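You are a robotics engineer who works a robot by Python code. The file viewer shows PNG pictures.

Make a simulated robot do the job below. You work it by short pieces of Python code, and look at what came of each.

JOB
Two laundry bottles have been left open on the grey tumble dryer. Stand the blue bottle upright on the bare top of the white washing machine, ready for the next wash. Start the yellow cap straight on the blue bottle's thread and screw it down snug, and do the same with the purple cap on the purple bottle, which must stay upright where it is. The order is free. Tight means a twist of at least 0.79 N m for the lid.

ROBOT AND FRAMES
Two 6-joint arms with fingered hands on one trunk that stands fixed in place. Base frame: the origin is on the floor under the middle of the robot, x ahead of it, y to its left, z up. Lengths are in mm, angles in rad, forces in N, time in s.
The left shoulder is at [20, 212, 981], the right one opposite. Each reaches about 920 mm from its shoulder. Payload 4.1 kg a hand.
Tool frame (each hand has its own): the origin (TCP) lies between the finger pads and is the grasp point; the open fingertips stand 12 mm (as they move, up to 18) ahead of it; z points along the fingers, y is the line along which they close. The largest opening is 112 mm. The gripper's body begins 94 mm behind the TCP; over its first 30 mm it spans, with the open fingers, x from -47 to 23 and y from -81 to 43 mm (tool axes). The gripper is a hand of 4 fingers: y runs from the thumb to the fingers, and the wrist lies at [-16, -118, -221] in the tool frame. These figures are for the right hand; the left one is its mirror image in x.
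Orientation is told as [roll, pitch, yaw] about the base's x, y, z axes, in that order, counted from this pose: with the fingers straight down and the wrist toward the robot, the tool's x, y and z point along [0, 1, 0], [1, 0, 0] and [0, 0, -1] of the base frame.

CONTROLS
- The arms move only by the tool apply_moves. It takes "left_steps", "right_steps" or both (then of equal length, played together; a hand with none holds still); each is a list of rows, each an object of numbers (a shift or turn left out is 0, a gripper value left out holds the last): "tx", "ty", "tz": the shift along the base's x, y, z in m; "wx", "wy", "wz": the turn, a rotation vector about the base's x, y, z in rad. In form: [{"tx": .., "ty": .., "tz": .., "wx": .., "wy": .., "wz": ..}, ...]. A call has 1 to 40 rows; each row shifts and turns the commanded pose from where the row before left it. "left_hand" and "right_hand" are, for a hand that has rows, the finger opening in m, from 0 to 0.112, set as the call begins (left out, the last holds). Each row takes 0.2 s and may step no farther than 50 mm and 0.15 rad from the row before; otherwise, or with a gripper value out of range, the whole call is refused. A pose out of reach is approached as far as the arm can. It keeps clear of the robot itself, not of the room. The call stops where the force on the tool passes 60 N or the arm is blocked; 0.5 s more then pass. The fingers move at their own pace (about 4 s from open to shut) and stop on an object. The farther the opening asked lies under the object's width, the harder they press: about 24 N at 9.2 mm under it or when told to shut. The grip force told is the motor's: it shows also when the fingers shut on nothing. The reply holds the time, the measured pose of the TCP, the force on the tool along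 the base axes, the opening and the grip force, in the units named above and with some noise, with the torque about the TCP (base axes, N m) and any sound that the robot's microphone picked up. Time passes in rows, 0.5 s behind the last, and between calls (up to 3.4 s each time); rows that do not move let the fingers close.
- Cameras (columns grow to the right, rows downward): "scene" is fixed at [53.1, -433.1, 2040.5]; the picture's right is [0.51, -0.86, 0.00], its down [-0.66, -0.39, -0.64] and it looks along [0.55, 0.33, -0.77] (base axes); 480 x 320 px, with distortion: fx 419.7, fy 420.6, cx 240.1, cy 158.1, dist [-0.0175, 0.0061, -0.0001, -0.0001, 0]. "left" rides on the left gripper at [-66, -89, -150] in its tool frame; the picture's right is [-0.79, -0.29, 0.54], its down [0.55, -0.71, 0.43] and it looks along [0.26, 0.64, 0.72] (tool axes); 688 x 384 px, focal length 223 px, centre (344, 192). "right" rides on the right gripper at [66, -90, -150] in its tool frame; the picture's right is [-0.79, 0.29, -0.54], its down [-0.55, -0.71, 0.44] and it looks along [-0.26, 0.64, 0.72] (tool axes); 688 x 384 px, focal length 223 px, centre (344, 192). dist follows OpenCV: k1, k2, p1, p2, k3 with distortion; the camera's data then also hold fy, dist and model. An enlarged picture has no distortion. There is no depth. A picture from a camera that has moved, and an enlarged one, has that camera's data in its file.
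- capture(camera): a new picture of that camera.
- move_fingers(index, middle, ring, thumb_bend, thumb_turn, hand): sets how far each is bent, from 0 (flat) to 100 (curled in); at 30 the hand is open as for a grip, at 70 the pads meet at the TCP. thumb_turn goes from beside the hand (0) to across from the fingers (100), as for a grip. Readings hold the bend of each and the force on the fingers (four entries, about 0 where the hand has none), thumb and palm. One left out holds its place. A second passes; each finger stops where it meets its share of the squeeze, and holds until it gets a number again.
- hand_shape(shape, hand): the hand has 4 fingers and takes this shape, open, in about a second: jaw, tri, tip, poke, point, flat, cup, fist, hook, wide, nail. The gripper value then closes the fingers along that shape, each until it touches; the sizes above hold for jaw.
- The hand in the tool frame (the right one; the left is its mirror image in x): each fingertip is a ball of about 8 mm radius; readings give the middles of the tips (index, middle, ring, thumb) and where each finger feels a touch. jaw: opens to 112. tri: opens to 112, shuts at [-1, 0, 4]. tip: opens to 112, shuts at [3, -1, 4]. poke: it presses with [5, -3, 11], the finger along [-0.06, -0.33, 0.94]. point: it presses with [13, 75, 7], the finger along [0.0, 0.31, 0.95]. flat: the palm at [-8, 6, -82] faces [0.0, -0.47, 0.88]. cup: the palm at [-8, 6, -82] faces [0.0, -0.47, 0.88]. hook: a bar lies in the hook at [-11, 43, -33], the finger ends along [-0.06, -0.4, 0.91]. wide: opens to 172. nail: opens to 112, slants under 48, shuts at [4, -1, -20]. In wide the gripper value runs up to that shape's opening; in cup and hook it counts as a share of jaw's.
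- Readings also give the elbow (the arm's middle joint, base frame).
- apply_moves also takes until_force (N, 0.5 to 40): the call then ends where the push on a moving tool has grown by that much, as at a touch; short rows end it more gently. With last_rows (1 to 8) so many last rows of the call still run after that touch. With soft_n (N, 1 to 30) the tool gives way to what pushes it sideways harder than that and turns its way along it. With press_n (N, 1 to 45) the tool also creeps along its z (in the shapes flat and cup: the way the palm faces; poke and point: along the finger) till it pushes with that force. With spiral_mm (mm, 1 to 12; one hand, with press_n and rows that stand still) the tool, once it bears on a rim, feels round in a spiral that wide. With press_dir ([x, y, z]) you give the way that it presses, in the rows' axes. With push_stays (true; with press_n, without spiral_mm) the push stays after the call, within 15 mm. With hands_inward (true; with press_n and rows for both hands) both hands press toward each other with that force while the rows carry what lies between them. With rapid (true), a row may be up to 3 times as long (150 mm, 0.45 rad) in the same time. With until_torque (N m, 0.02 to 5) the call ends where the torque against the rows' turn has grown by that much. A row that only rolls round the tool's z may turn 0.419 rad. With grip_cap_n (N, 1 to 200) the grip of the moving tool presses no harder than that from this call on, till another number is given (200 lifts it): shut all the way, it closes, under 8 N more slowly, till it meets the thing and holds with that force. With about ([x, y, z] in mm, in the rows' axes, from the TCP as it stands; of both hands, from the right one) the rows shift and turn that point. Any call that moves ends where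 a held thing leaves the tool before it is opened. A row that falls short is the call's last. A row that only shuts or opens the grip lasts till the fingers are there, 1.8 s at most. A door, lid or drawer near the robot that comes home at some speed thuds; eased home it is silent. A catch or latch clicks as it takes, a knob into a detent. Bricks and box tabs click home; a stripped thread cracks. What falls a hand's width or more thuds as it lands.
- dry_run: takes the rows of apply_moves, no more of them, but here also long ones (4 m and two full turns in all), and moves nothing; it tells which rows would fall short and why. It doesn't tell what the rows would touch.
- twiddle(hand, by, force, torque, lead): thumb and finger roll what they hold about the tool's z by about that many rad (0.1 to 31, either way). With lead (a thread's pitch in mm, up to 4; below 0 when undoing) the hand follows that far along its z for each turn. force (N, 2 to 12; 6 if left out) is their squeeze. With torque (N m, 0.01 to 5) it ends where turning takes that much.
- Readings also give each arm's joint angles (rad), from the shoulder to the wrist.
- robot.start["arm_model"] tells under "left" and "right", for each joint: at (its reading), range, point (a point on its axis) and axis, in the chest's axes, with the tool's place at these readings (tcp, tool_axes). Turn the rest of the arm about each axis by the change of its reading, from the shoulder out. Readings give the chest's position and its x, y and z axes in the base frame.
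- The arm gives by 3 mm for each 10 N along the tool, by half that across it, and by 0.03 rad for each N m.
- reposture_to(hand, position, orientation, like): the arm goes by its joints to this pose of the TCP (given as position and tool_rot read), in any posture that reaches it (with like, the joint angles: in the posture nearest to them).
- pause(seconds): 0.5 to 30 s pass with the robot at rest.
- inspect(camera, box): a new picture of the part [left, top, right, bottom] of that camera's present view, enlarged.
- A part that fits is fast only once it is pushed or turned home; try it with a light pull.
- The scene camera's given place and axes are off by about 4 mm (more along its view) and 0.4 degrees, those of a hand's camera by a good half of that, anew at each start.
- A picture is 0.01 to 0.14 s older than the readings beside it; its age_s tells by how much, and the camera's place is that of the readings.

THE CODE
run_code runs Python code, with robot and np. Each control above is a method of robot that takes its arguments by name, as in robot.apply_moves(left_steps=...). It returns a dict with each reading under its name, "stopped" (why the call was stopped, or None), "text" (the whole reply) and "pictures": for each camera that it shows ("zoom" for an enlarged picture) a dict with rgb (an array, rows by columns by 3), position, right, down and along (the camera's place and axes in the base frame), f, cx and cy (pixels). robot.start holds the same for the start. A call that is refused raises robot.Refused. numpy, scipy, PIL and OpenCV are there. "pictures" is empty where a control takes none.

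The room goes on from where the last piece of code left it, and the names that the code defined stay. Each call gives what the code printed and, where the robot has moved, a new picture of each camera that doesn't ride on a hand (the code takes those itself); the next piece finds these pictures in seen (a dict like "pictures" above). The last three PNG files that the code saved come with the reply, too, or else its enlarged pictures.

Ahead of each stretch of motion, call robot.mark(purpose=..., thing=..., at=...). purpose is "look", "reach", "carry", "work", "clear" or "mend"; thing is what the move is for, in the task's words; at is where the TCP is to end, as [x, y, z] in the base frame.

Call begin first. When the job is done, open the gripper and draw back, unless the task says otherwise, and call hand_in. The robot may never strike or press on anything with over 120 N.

Request:
begin()

```text
The code runs in /workdir/runs/start0.
time: 0.0
left_position: [365.9, 141.6, 1255.2]
left_tool_rot: [0.0, -0.002, -0.12]
left_contact_force: [0.1, 0.4, -0.6]
left_ft_torque: [0.0, 0.01, -0.02]
left_opening: 111.6
left_grasp_force: 0.0
left_shape: jaw
left_bend: [30.0, 30.0, 30.0, 30.0, 97.0]
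left_finger forces: [0.0, 0.0, 0.0, 0.0, 0.1, 0.0]
left_fingertips: [[-12.1, 63.1, 4.2], [11.1, 63.6, 3.9], [33.9, 64.2, -0.8], [0.7, -63.5, 1.5]]
left_joint angles: [-0.894, -0.028, 0.0, 1.581, -0.654, 1.368, 0.719]
left_elbow: [34.4, 322.1, 1339.0]
right_position: [333.8, -205.0, 1307.7]
right_tool_rot: [0.001, 0.001, -0.122]
right_contact_force: [0.4, -0.3, -0.2]
right_ft_torque: [0.0, -0.03, 0.01]
right_opening: 111.6
right_grasp_force: 0.0
right_shape: jaw
right_bend: [30.0, 30.0, 30.0, 30.0, 97.0]
right_finger forces: [0.1, 0.0, 0.0, 0.0, 0.0, 0.0]
right_fingertips: [[11.7, 62.3, 3.5], [-11.3, 64.4, 3.1], [-33.9, 64.8, 0.0], [0.4, -64.4, 1.7]]
right_joint angles: [-0.944, -0.061, 0.0, 1.412, -0.757, 1.658, 0.824]
right_elbow: [27.9, -327.4, 1334.8]
chest position: [-0.6, 0.7, 980.5]
chest axes: [[1.0, 0.0, 0.0], [0.0, 1.0, 0.0], [0.0, 0.0, 1.0]]
at 0 s; pictures: scene
```

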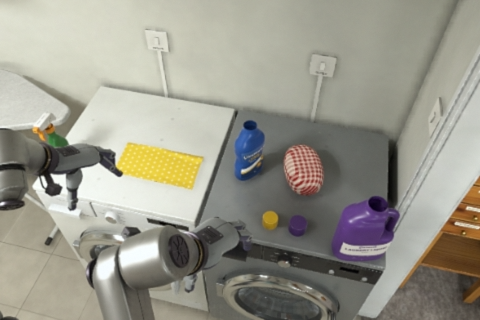

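```python
from PIL import Image
import json
print(robot.start.keys())
print(robot.start["arm_model"])
p=robot.start['pictures']['scene']
print({k:v for k,v in p.items() if k!='rgb'})
def save(p,name,s=1):
    im=Image.fromarray(np.asarray(p['rgb']).astype('uint8'))
    if s!=1: im=im.resize((int(im.width*s),int(im.height*s)),Image.LANCZOS)
    im.save(name)
save(p,'s.png',3)
L=robot.capture(camera='left'); R=robot.capture(camera='right')
print(L['text'])
save(L['pictures']['left'],'l.png',2); save(R['pictures']['right'],'r.png',2)
for q in (L['pictures']['left'],R['pictures']['right']): print({k:v for k,v in q.items() if k!='rgb'})
```

```text
dict_keys(['stopped', 'text', 'time', 'left_position', 'left_tool_rot', 'left_contact_force', 'left_ft_torque', 'left_opening', 'left_grasp_force', 'left_shape', 'left_bend', 'left_finger forces', 'left_fingertips', 'left_joint angles', 'left_elbow', 'right_position', 'right_tool_rot', 'right_contact_force', 'right_ft_torque', 'right_opening', 'right_grasp_force', 'right_shape', 'right_bend', 'right_finger forces', 'right_fingertips', 'right_joint angles', 'right_elbow', 'chest position', 'chest axes', 'pictures', 'arm_model'])
{'left': {'at': [-0.89326, -0.02793, 0.0, 1.58074, -0.6538, 1.36869, 0.71908], 'range': [[-2.25147, 2.25147], [-1.46608, 2.05949], [0.0, 0.0], [0.03491, 2.56563], [-2.86234, 2.86234], [-2.00713, 2.00713], [-3.00197, 3.00197]], 'point': [[20.0, 156.6, -151.4], [20.0, 211.9, 0.0], [18.1, 252.5, 104.0], [36.3, 320.9, 357.4], [92.2, 268.6, 416.9], [250.1, 172.8, 496.0], [292.0, 167.8, 440.1]], 'axis': [[0.0, 0.3429, 0.9394], [0.7792, 0.5888, -0.2149], [0.0, 0.0, 0.0], [0.7792, 0.5888, -0.2149], [-0.6268, 0.7257, -0.2839], [0.6117, 0.6839, 0.3977], [-0.5987, 0.0716, 0.7978]], 'slides': [False, False, False, False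, False, False, False], 'tcp': [365.8, 142.4, 274.7], 'tool_axes': [[0.1196, 0.9928, 0.0006], [0.9928, -0.1196, 0.0014], [0.0015, 0.0005, -1.0]]}, 'right': {'at': [-0.94475, -0.06178, 0.0, 1.41145, -0.758, 1.65841, 0.82449], 'range': [[-2.25147, 2.25147], [-1.46608, 2.05949], [0.0, 0.0], [0.03491, 2.56563], [-2.86234, 2.86234], [-2.00713, 2.00713], [-3.00197, 3.00197]], 'point': [[20.0, -156.6, -151.4], [20.0, -211.9, 0.0], [16.0, -255.4, 102.8], [27.8, -330.0, 354.8], [74.5, -288.2, 428.7], [214.9, -207.4, 547.5], [256.8, -212.4, 491.6]], 'axis': [[0.0, 0.3429, -0.9394], [-0.8104, 0.5504, 0.2009], [0.0, 0.0, 0.0], [-0.8104, 0.5504, 0.2009], [0.5716, 0.6675, 0.4772], [-0.5002, 0.7445, -0.4422], [0.5979, -0.0724, -0.7983]], 'slides': [False, False, False, False, False, False, False], 'tcp': [334.4, -205.2, 326.2], 'tool_axes': [[0.1203, 0.9927, 0.0], [0.9928, -0.1203, 0.0006], [0.0006, 0.0, -1.0]]}}
{'position': array([  53.1, -433.1, 2040.5]), 'right': array([ 0.5142, -0.8576,  0.    ]), 'down': array([-0.6576, -0.3943, -0.6419]), 'along': array([ 0.5505,  0.3301, -0.7668]), 'f': 419.7, 'cx': 240.1, 'cy': 158.1, 'fy': 420.6, 'dist': array([-0.0175,  0.0061, -0.0001, -0.0001,  0.    ]), 'model': 'radial', 'age_s': 0.054}
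taken
{'position': array([ 268.1,   85.5, 1405.1]), 'right': array([-0.3789, -0.7518, -0.5397]), 'down': array([-0.6388,  0.6344, -0.4352]), 'along': array([ 0.6696,  0.1799, -0.7206]), 'f': 222.9, 'cx': 344.0, 'cy': 192.0, 'age_s': 0.051}
{'position': array([ 253.4, -128.7, 1455.9]), 'right': array([ 0.1867, -0.8215,  0.5388]), 'down': array([-0.7724, -0.4616, -0.4362]), 'along': array([ 0.6071, -0.3347, -0.7207]), 'f': 222.9, 'cx': 344.0, 'cy': 192.0, 'age_s': 0.049}
at 0 s; pictures: s.png, l.png, r.png
```

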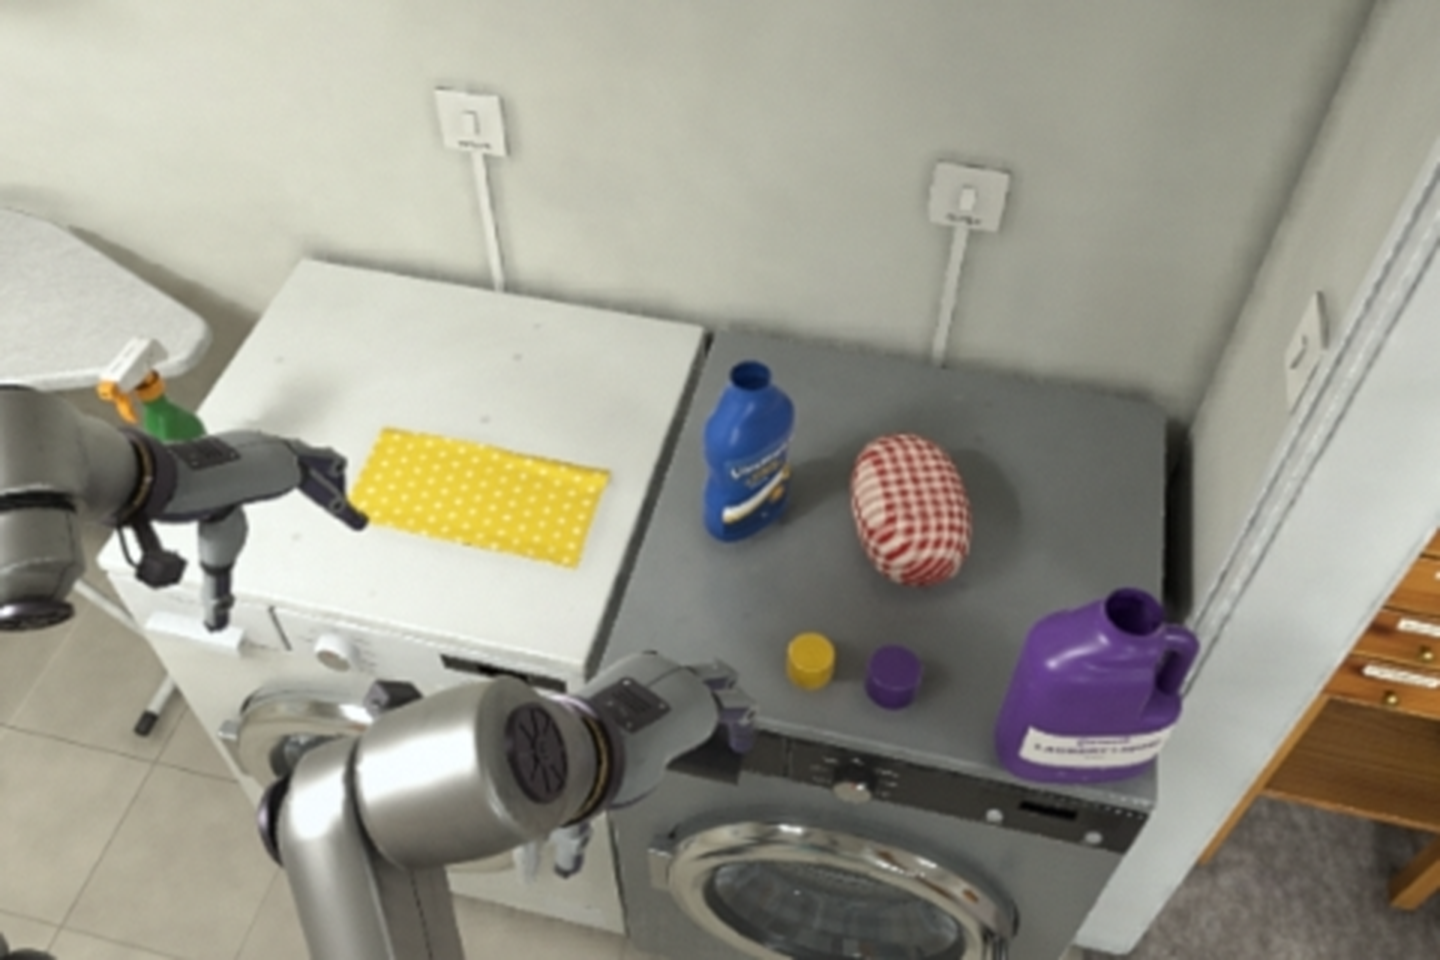

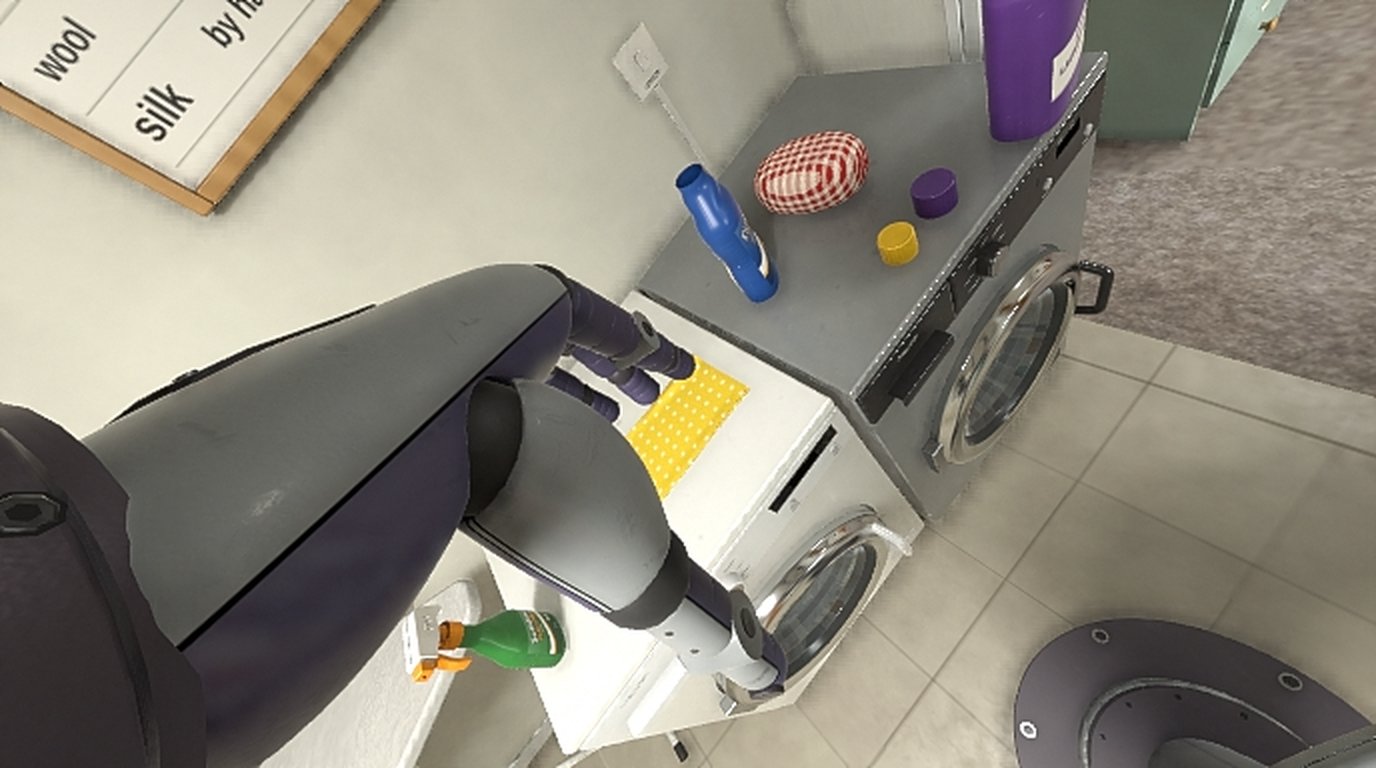

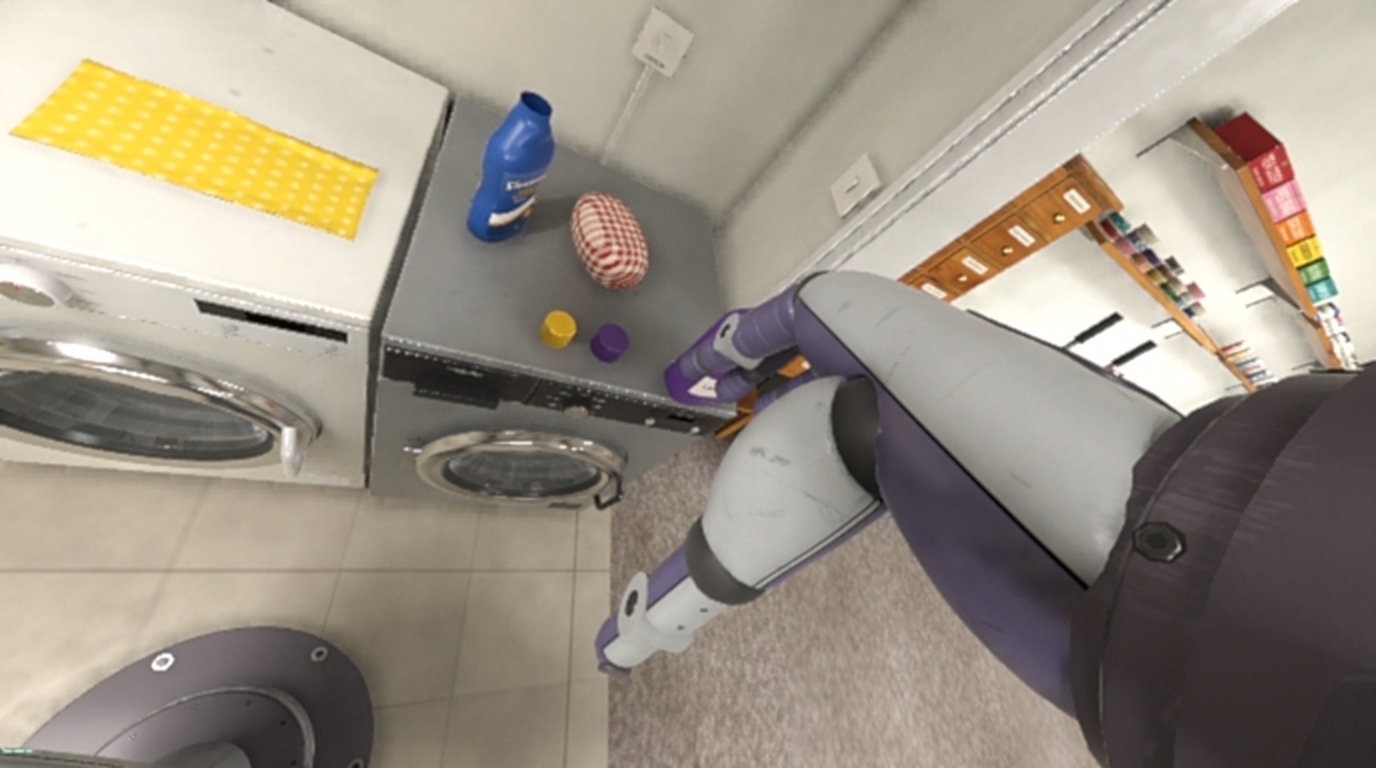

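```python
Z={}
def zoom(name,cam,box,s=1):
    r=robot.inspect(camera=cam,box=box)
    p=r['pictures']['zoom']; Z[name]=p
    save(p,name+'.png',s)
    print(name,p['rgb'].shape,{k:v for k,v in p.items() if k!='rgb'})
    return p
Z['s0']=robot.start['pictures']['scene'];Z['l0']=L['pictures']['left'];Z['r0']=R['pictures']['right']
zoom('s_blue','scene',[210,110,290,190])
zoom('s_caps','scene',[250,195,320,250])
zoom('s_purp','scene',[320,185,410,275])
```

```text
s_blue (320, 480, 3) {'position': array([  53.1, -433.1, 2040.5]), 'right': array([ 0.5142, -0.8576,  0.    ]), 'down': array([-0.6576, -0.3943, -0.6419]), 'along': array([ 0.5505,  0.3301, -0.7668]), 'f': 1680.3, 'cx': 200.1, 'cy': 192.3, 'age_s': 0.054}
s_caps (320, 480, 3) {'position': array([  53.1, -433.1, 2040.5]), 'right': array([ 0.5142, -0.8576,  0.    ]), 'down': array([-0.6576, -0.3943, -0.6419]), 'along': array([ 0.5505,  0.3301, -0.7668]), 'f': 2441.8, 'cx': -21.6, 'cy': -214.6, 'age_s': 0.054}
s_purp (320, 480, 3) {'position': array([  53.1, -433.1, 2040.5]), 'right': array([ 0.5142, -0.8576,  0.    ]), 'down': array([-0.6576, -0.3943, -0.6419]), 'along': array([ 0.5505,  0.3301, -0.7668]), 'f': 1488.6, 'cx': -204.3, 'cy': -95.5, 'age_s': 0.054}
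at 0 s; pictures: s_blue.png, s_caps.png, s_purp.png
```

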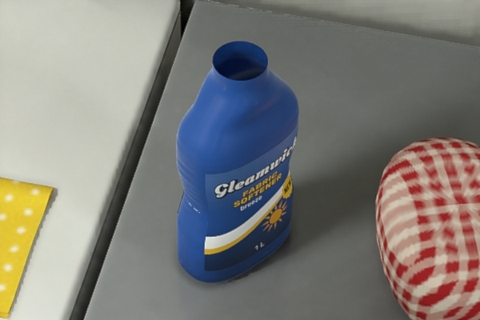

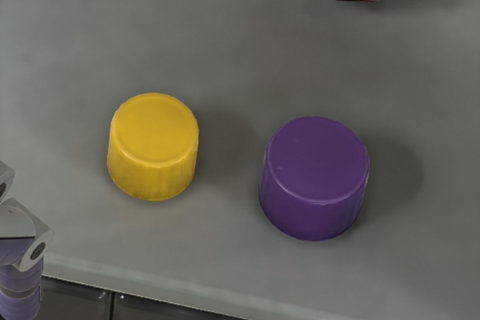

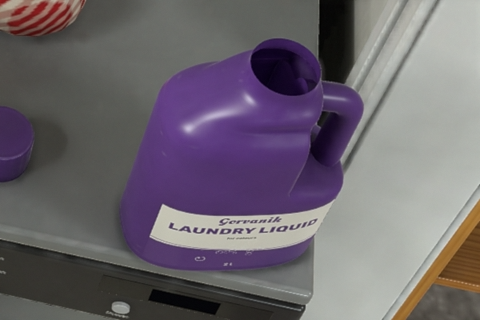

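```python
zoom('l_blue','left',[320,75,410,160],2)
zoom('l_caps','left',[425,75,495,140],2)
zoom('r_blue','right',[215,40,295,125],2)
```

```text
l_blue (384, 688, 3) {'position': array([ 268.1,   85.5, 1405.1]), 'right': array([-0.3789, -0.7518, -0.5397]), 'down': array([-0.6388,  0.6344, -0.4352]), 'along': array([ 0.6696,  0.1799, -0.7206]), 'f': 1007.0, 'cx': 249.1, 'cy': 528.6, 'age_s': 0.051}
l_caps (384, 688, 3) {'position': array([ 268.1,   85.5, 1405.1]), 'right': array([-0.3789, -0.7518, -0.5397]), 'down': array([-0.6388,  0.6344, -0.4352]), 'along': array([ 0.6696,  0.1799, -0.7206]), 'f': 1316.9, 'cx': -341.3, 'cy': 691.2, 'age_s': 0.051}
r_blue (384, 688, 3) {'position': array([ 253.4, -128.7, 1455.9]), 'right': array([ 0.1867, -0.8215,  0.5388]), 'down': array([-0.7724, -0.4616, -0.4362]), 'along': array([ 0.6071, -0.3347, -0.7207]), 'f': 1007.0, 'cx': 746.1, 'cy': 686.7, 'age_s': 0.049}
at 0 s; pictures: l_blue.png, l_caps.png, r_blue.png
```

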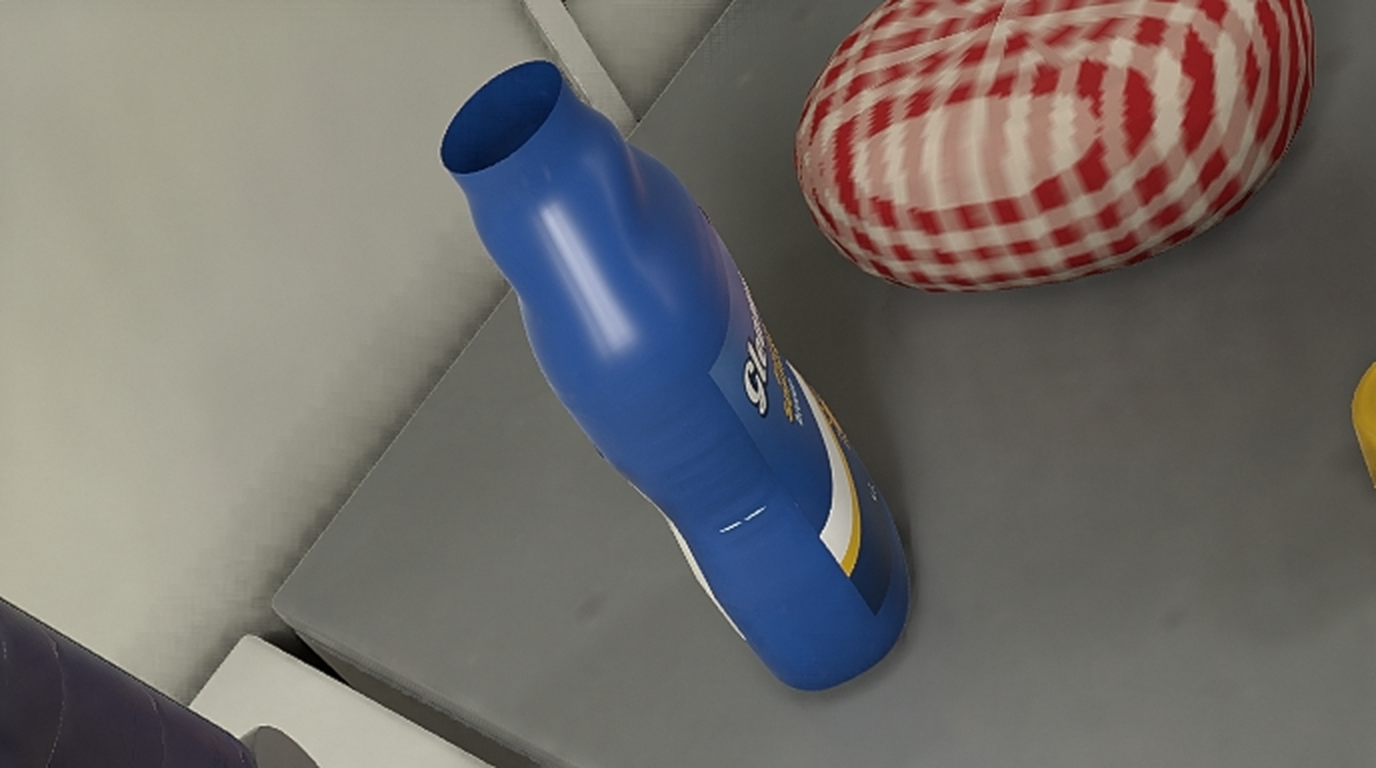

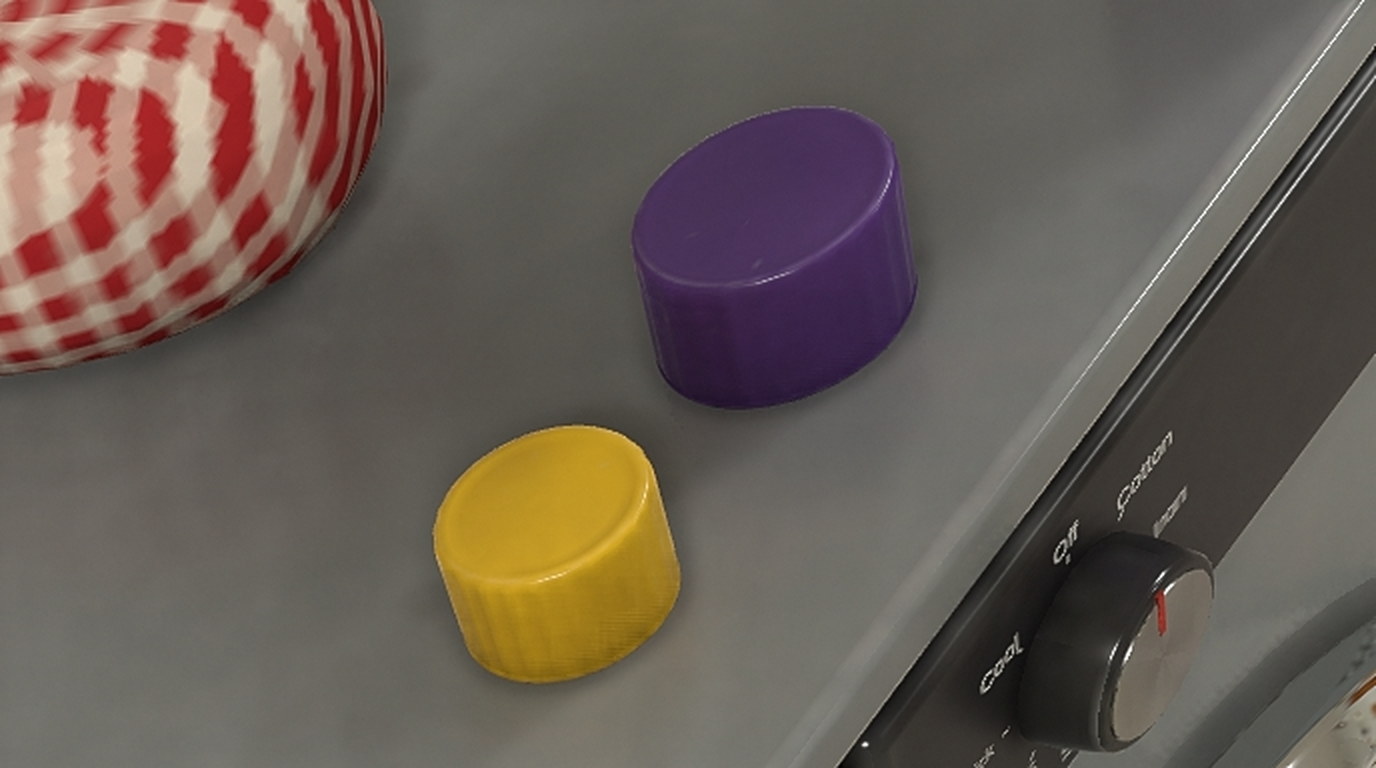

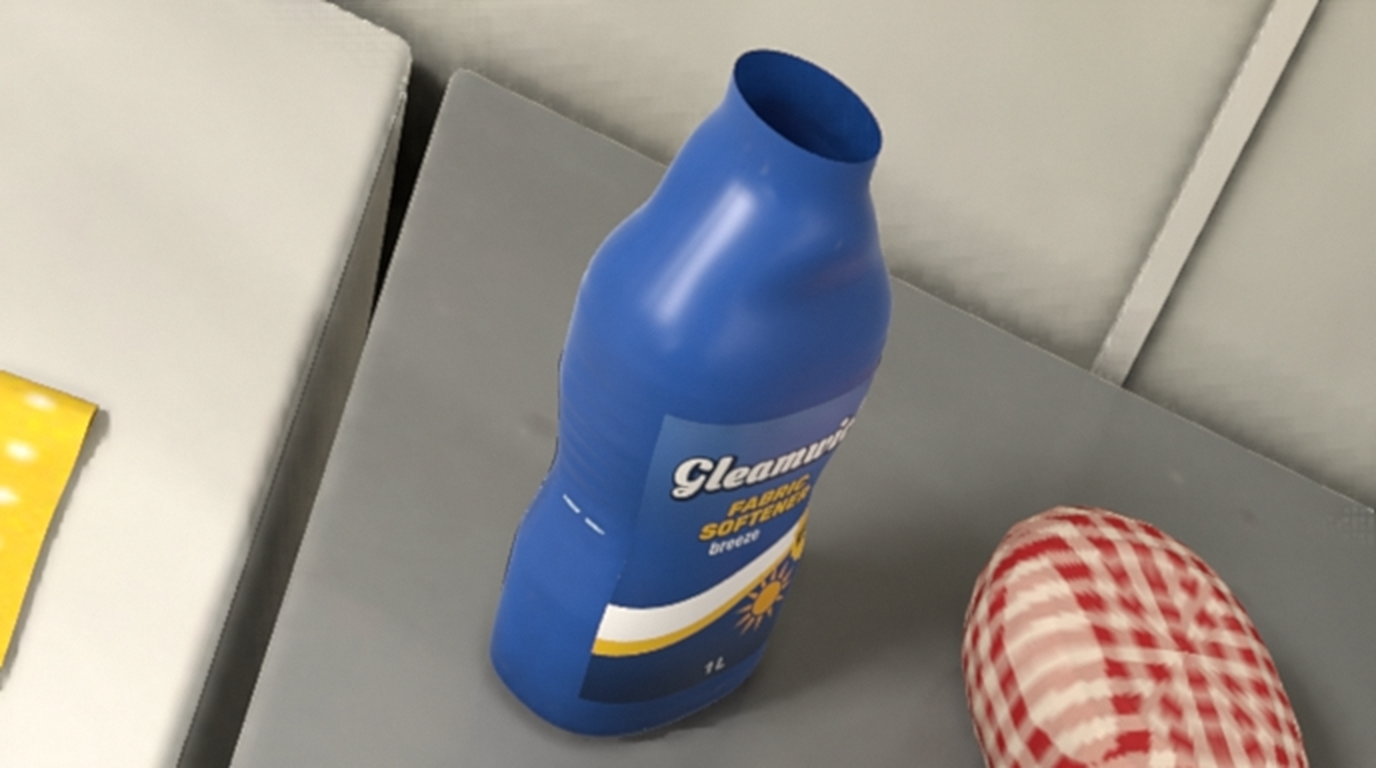

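```python
zoom('r_caps','right',[255,140,330,200],2)
zoom('s_pneck','scene',[350,180,410,225],3)
zoom('s_bneck','scene',[220,105,280,150],3)
```

```text
r_caps (384, 688, 3) {'position': array([ 253.4, -128.7, 1455.9]), 'right': array([ 0.1867, -0.8215,  0.5388]), 'down': array([-0.7724, -0.4616, -0.4362]), 'along': array([ 0.6071, -0.3347, -0.7207]), 'f': 1426.6, 'cx': 673.6, 'cy': 332.8, 'age_s': 0.049}
s_pneck (320, 480, 3) {'position': array([  53.1, -433.1, 2040.5]), 'right': array([ 0.5142, -0.8576,  0.    ]), 'down': array([-0.6576, -0.3943, -0.6419]), 'along': array([ 0.5505,  0.3301, -0.7668]), 'f': 2977.1, 'cx': -754.9, 'cy': -155.5, 'age_s': 0.054}
s_bneck (320, 480, 3) {'position': array([  53.1, -433.1, 2040.5]), 'right': array([ 0.5142, -0.8576,  0.    ]), 'down': array([-0.6576, -0.3943, -0.6419]), 'along': array([ 0.5505,  0.3301, -0.7668]), 'f': 2987.9, 'cx': 169.5, 'cy': 377.5, 'age_s': 0.054}
at 0 s; pictures: r_caps.png, s_pneck.png, s_bneck.png
```

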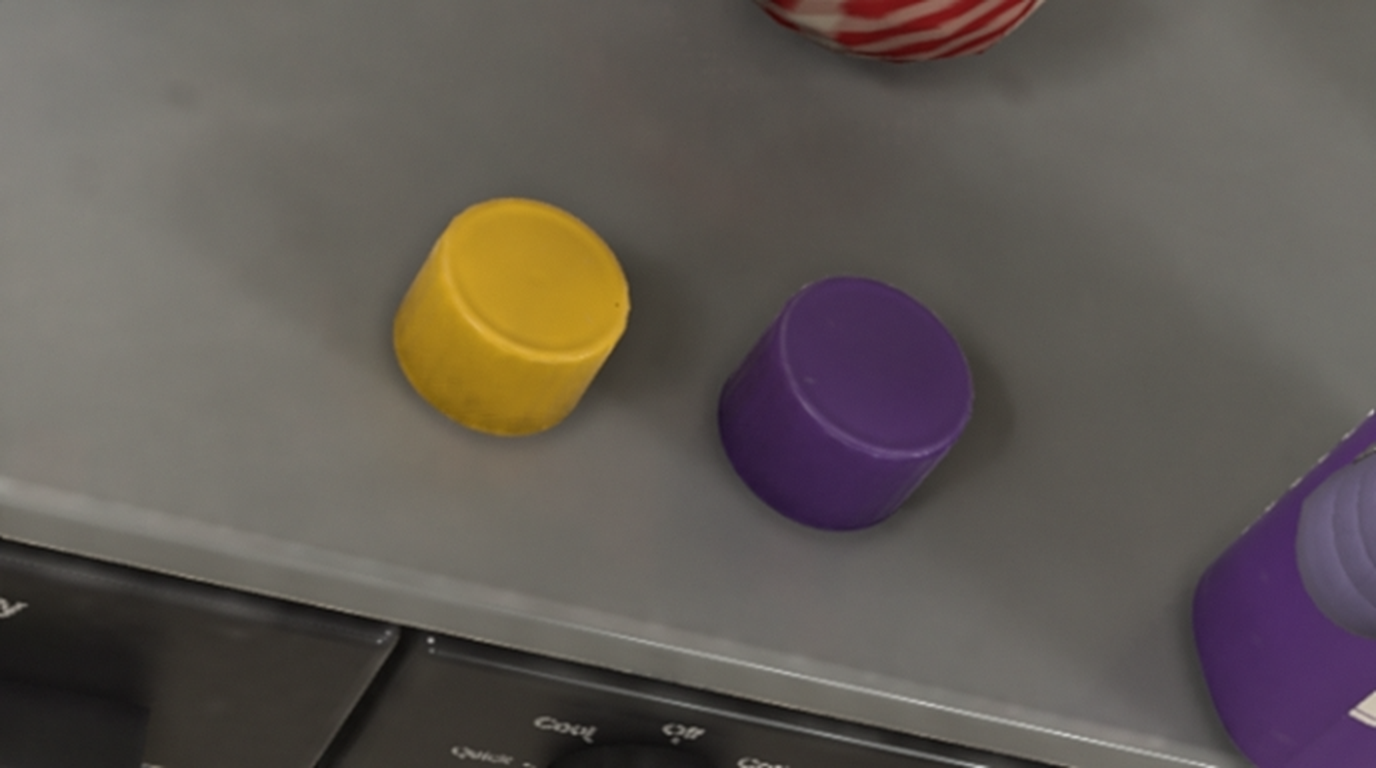

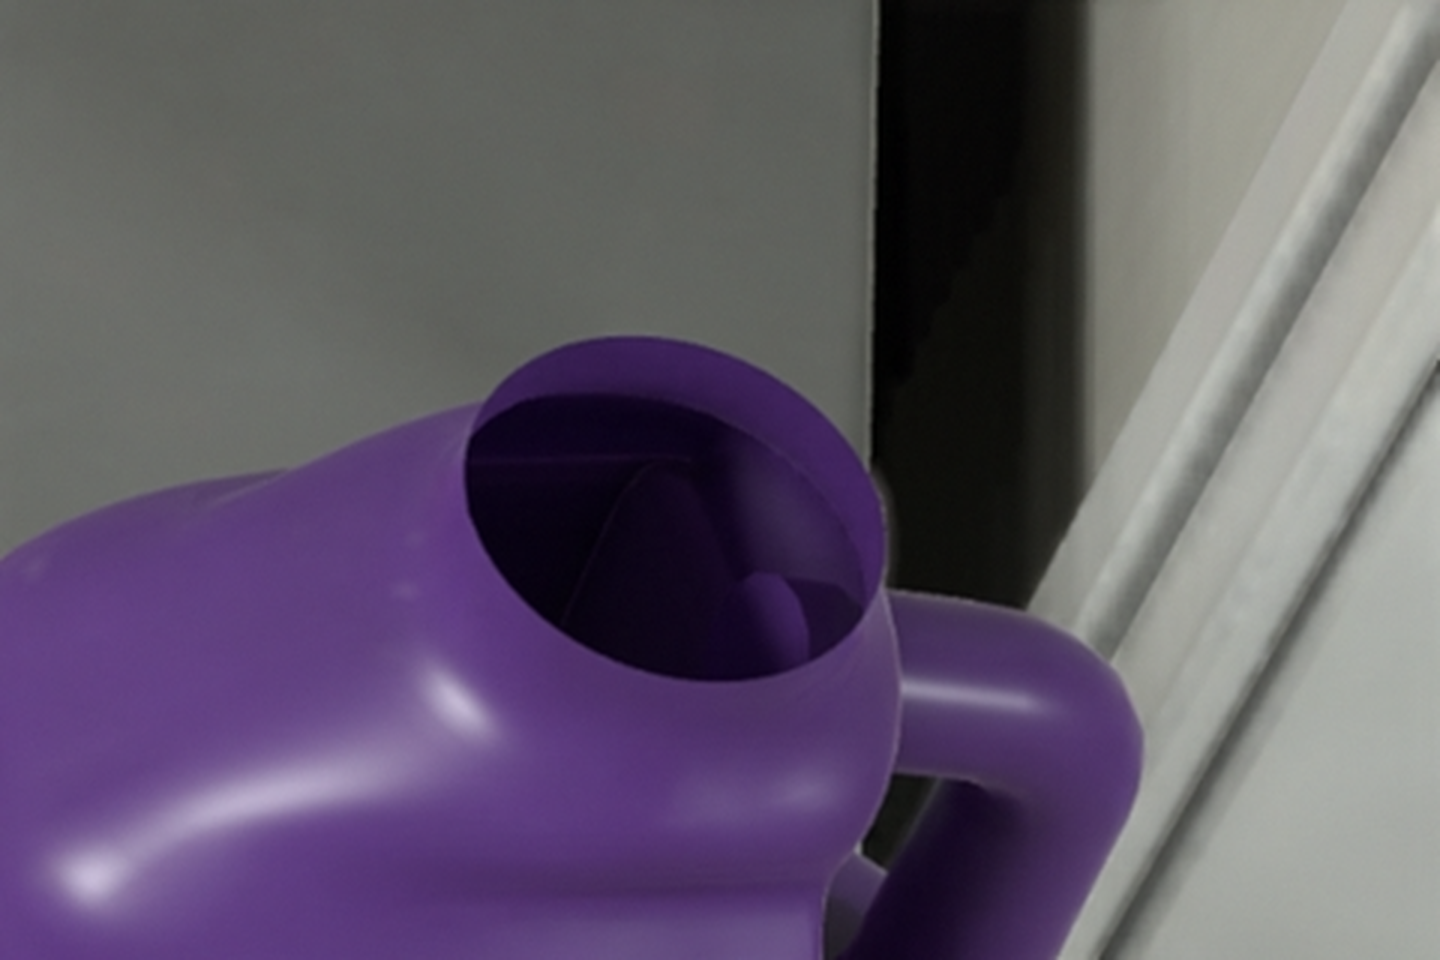

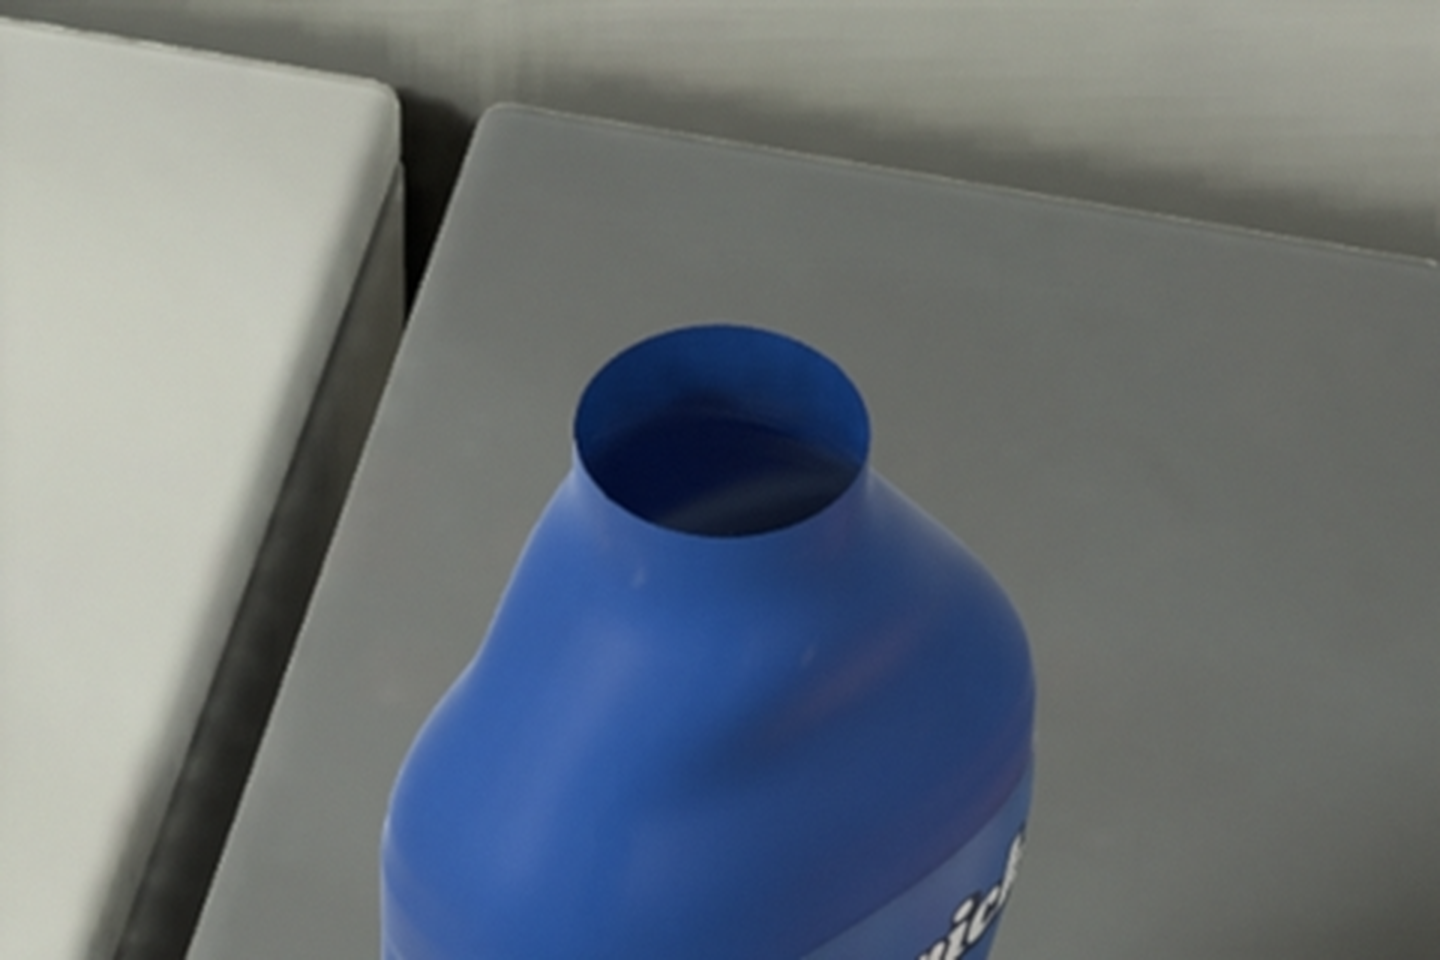

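```python
import cv2
from scipy.spatial.transform import Rotation as Rot
from scipy.optimize import least_squares
np.set_printoptions(precision=3,suppress=True,linewidth=150)
def ray(p,u,v,s=1):
    if isinstance(p,str): p=Z[p]
    x=(u/s-p['cx'])/p['f']; y=(v/s-p['cy'])/p.get('fy',p['f'])
    if 'dist' in p:
        k1,k2=p['dist'][:2]; x0,y0=x,y
        for _ in range(8):
            r2=x*x+y*y; d=1+k1*r2+k2*r2*r2; x=x0/d;y=y0/d
    d=np.array(p['along'])+x*np.array(p['right'])+y*np.array(p['down'])
    return np.array(p['position'],float),d/np.linalg.norm(d)
def proj(p,X,s=1):
    if isinstance(p,str): p=Z[p]
    d=np.atleast_2d(X)-np.array(p['position'])
    z=d@p['along']; x=d@p['right']/z; y=d@p['down']/z
    if 'dist' in p:
        k1,k2=p['dist'][:2]; r2=x*x+y*y; k=1+k1*r2+k2*r2*r2; x=x*k;y=y*k
    return np.stack([(x*p['f']+p['cx'])*s,(y*p.get('fy',p['f'])+p['cy'])*s],-1)
def tri(*rs):
    A=np.zeros((3,3));b=np.zeros(3)
    for o,d in rs:
        M=np.eye(3)-np.outer(d,d);A+=M;b+=M@o
    X=np.linalg.solve(A,b)
    return X,[round(float(np.linalg.norm(np.cross(X-o,d))),1) for o,d in rs]
def onz(r,z):
    o,d=r; return o+d*(z-o[2])/d[2]
print('blue neck',tri(ray('s_bneck',722,430,3),ray('l_blue',502,117,2),ray('r_blue',808,106,2)))
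print('blue neck lr',tri(ray('l_blue',502,117,2),ray('r_blue',808,106,2)))
print('ycap',tri(ray('s_caps',155,128),ray('l_caps',543,504,2),ray('r_caps',535,279,2)))
print('ycap lr',tri(ray('l_caps',543,504,2),ray('r_caps',535,279,2)))
print('pcap',tri(ray('s_caps',317,159),ray('l_caps',765,196,2),ray('r_caps',876,367,2)))
print('pcap lr',tri(ray('l_caps',765,196,2),ray('r_caps',876,367,2)))
print('dryer corner',tri(ray('s_bneck',495,104,3),ray('l_blue',272,603,2),ray('r_blue',460,70,2)))
print('washer corner',tri(ray('s_bneck',385,82,3),ray('l_blue',248,636,2),ray('r_blue',405,42,2)))
```

```text
blue neck (array([ 867.337,   14.341, 1084.781]), [6.6, 1.9, 4.8])
blue neck lr (array([ 869.623,   11.955, 1081.013]), [1.4, 1.4])
ycap (array([ 711.119, -152.103,  892.127]), [6.2, 3.6, 3.5])
ycap lr (array([ 715.385, -155.678,  882.924]), [0.8, 0.8])
pcap (array([ 736.483, -236.851,  896.65 ]), [5.7, 3.4, 2.8])
pcap lr (array([ 738.983, -240.294,  890.076]), [0.8, 0.8])
dryer corner (array([1129.412,  209.337,  841.179]), [8.3, 2.2, 6.1])
washer corner (array([1122.171,  229.249,  842.159]), [9.0, 3.2, 5.9])
at 0 s; pictures: none, as the robot has not moved
```

```python
zoom('l_purp','left',[460,0,570,90],2)
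zoom('r_purp','right',[320,120,440,220],2)
zoom('s_wash','scene',[20,70,250,235],3)
```

```text
l_purp (384, 688, 3) {'position': array([ 268.1,   85.5, 1405.1]), 'right': array([-0.379, -0.752, -0.54 ]), 'down': array([-0.639,  0.634, -0.435]), 'along': array([ 0.67 ,  0.18 , -0.721]), 'f': 951.1, 'cx': -385.6, 'cy': 819.2, 'age_s': 0.051}
r_purp (384, 688, 3) {'position': array([ 253.4, -128.7, 1455.9]), 'right': array([ 0.187, -0.822,  0.539]), 'down': array([-0.772, -0.462, -0.436]), 'along': array([ 0.607, -0.335, -0.721]), 'f': 856.0, 'cx': 205.8, 'cy': 276.5, 'age_s': 0.049}
s_wash (320, 480, 3) {'position': array([  53.1, -433.1, 2040.5]), 'right': array([ 0.514, -0.858,  0.   ]), 'down': array([-0.658, -0.394, -0.642]), 'along': array([ 0.55 ,  0.33 , -0.767]), 'f': 811.5, 'cx': 444.1, 'cy': 170.7, 'age_s': 0.054}
at 0 s; pictures: l_purp.png, r_purp.png, s_wash.png
```

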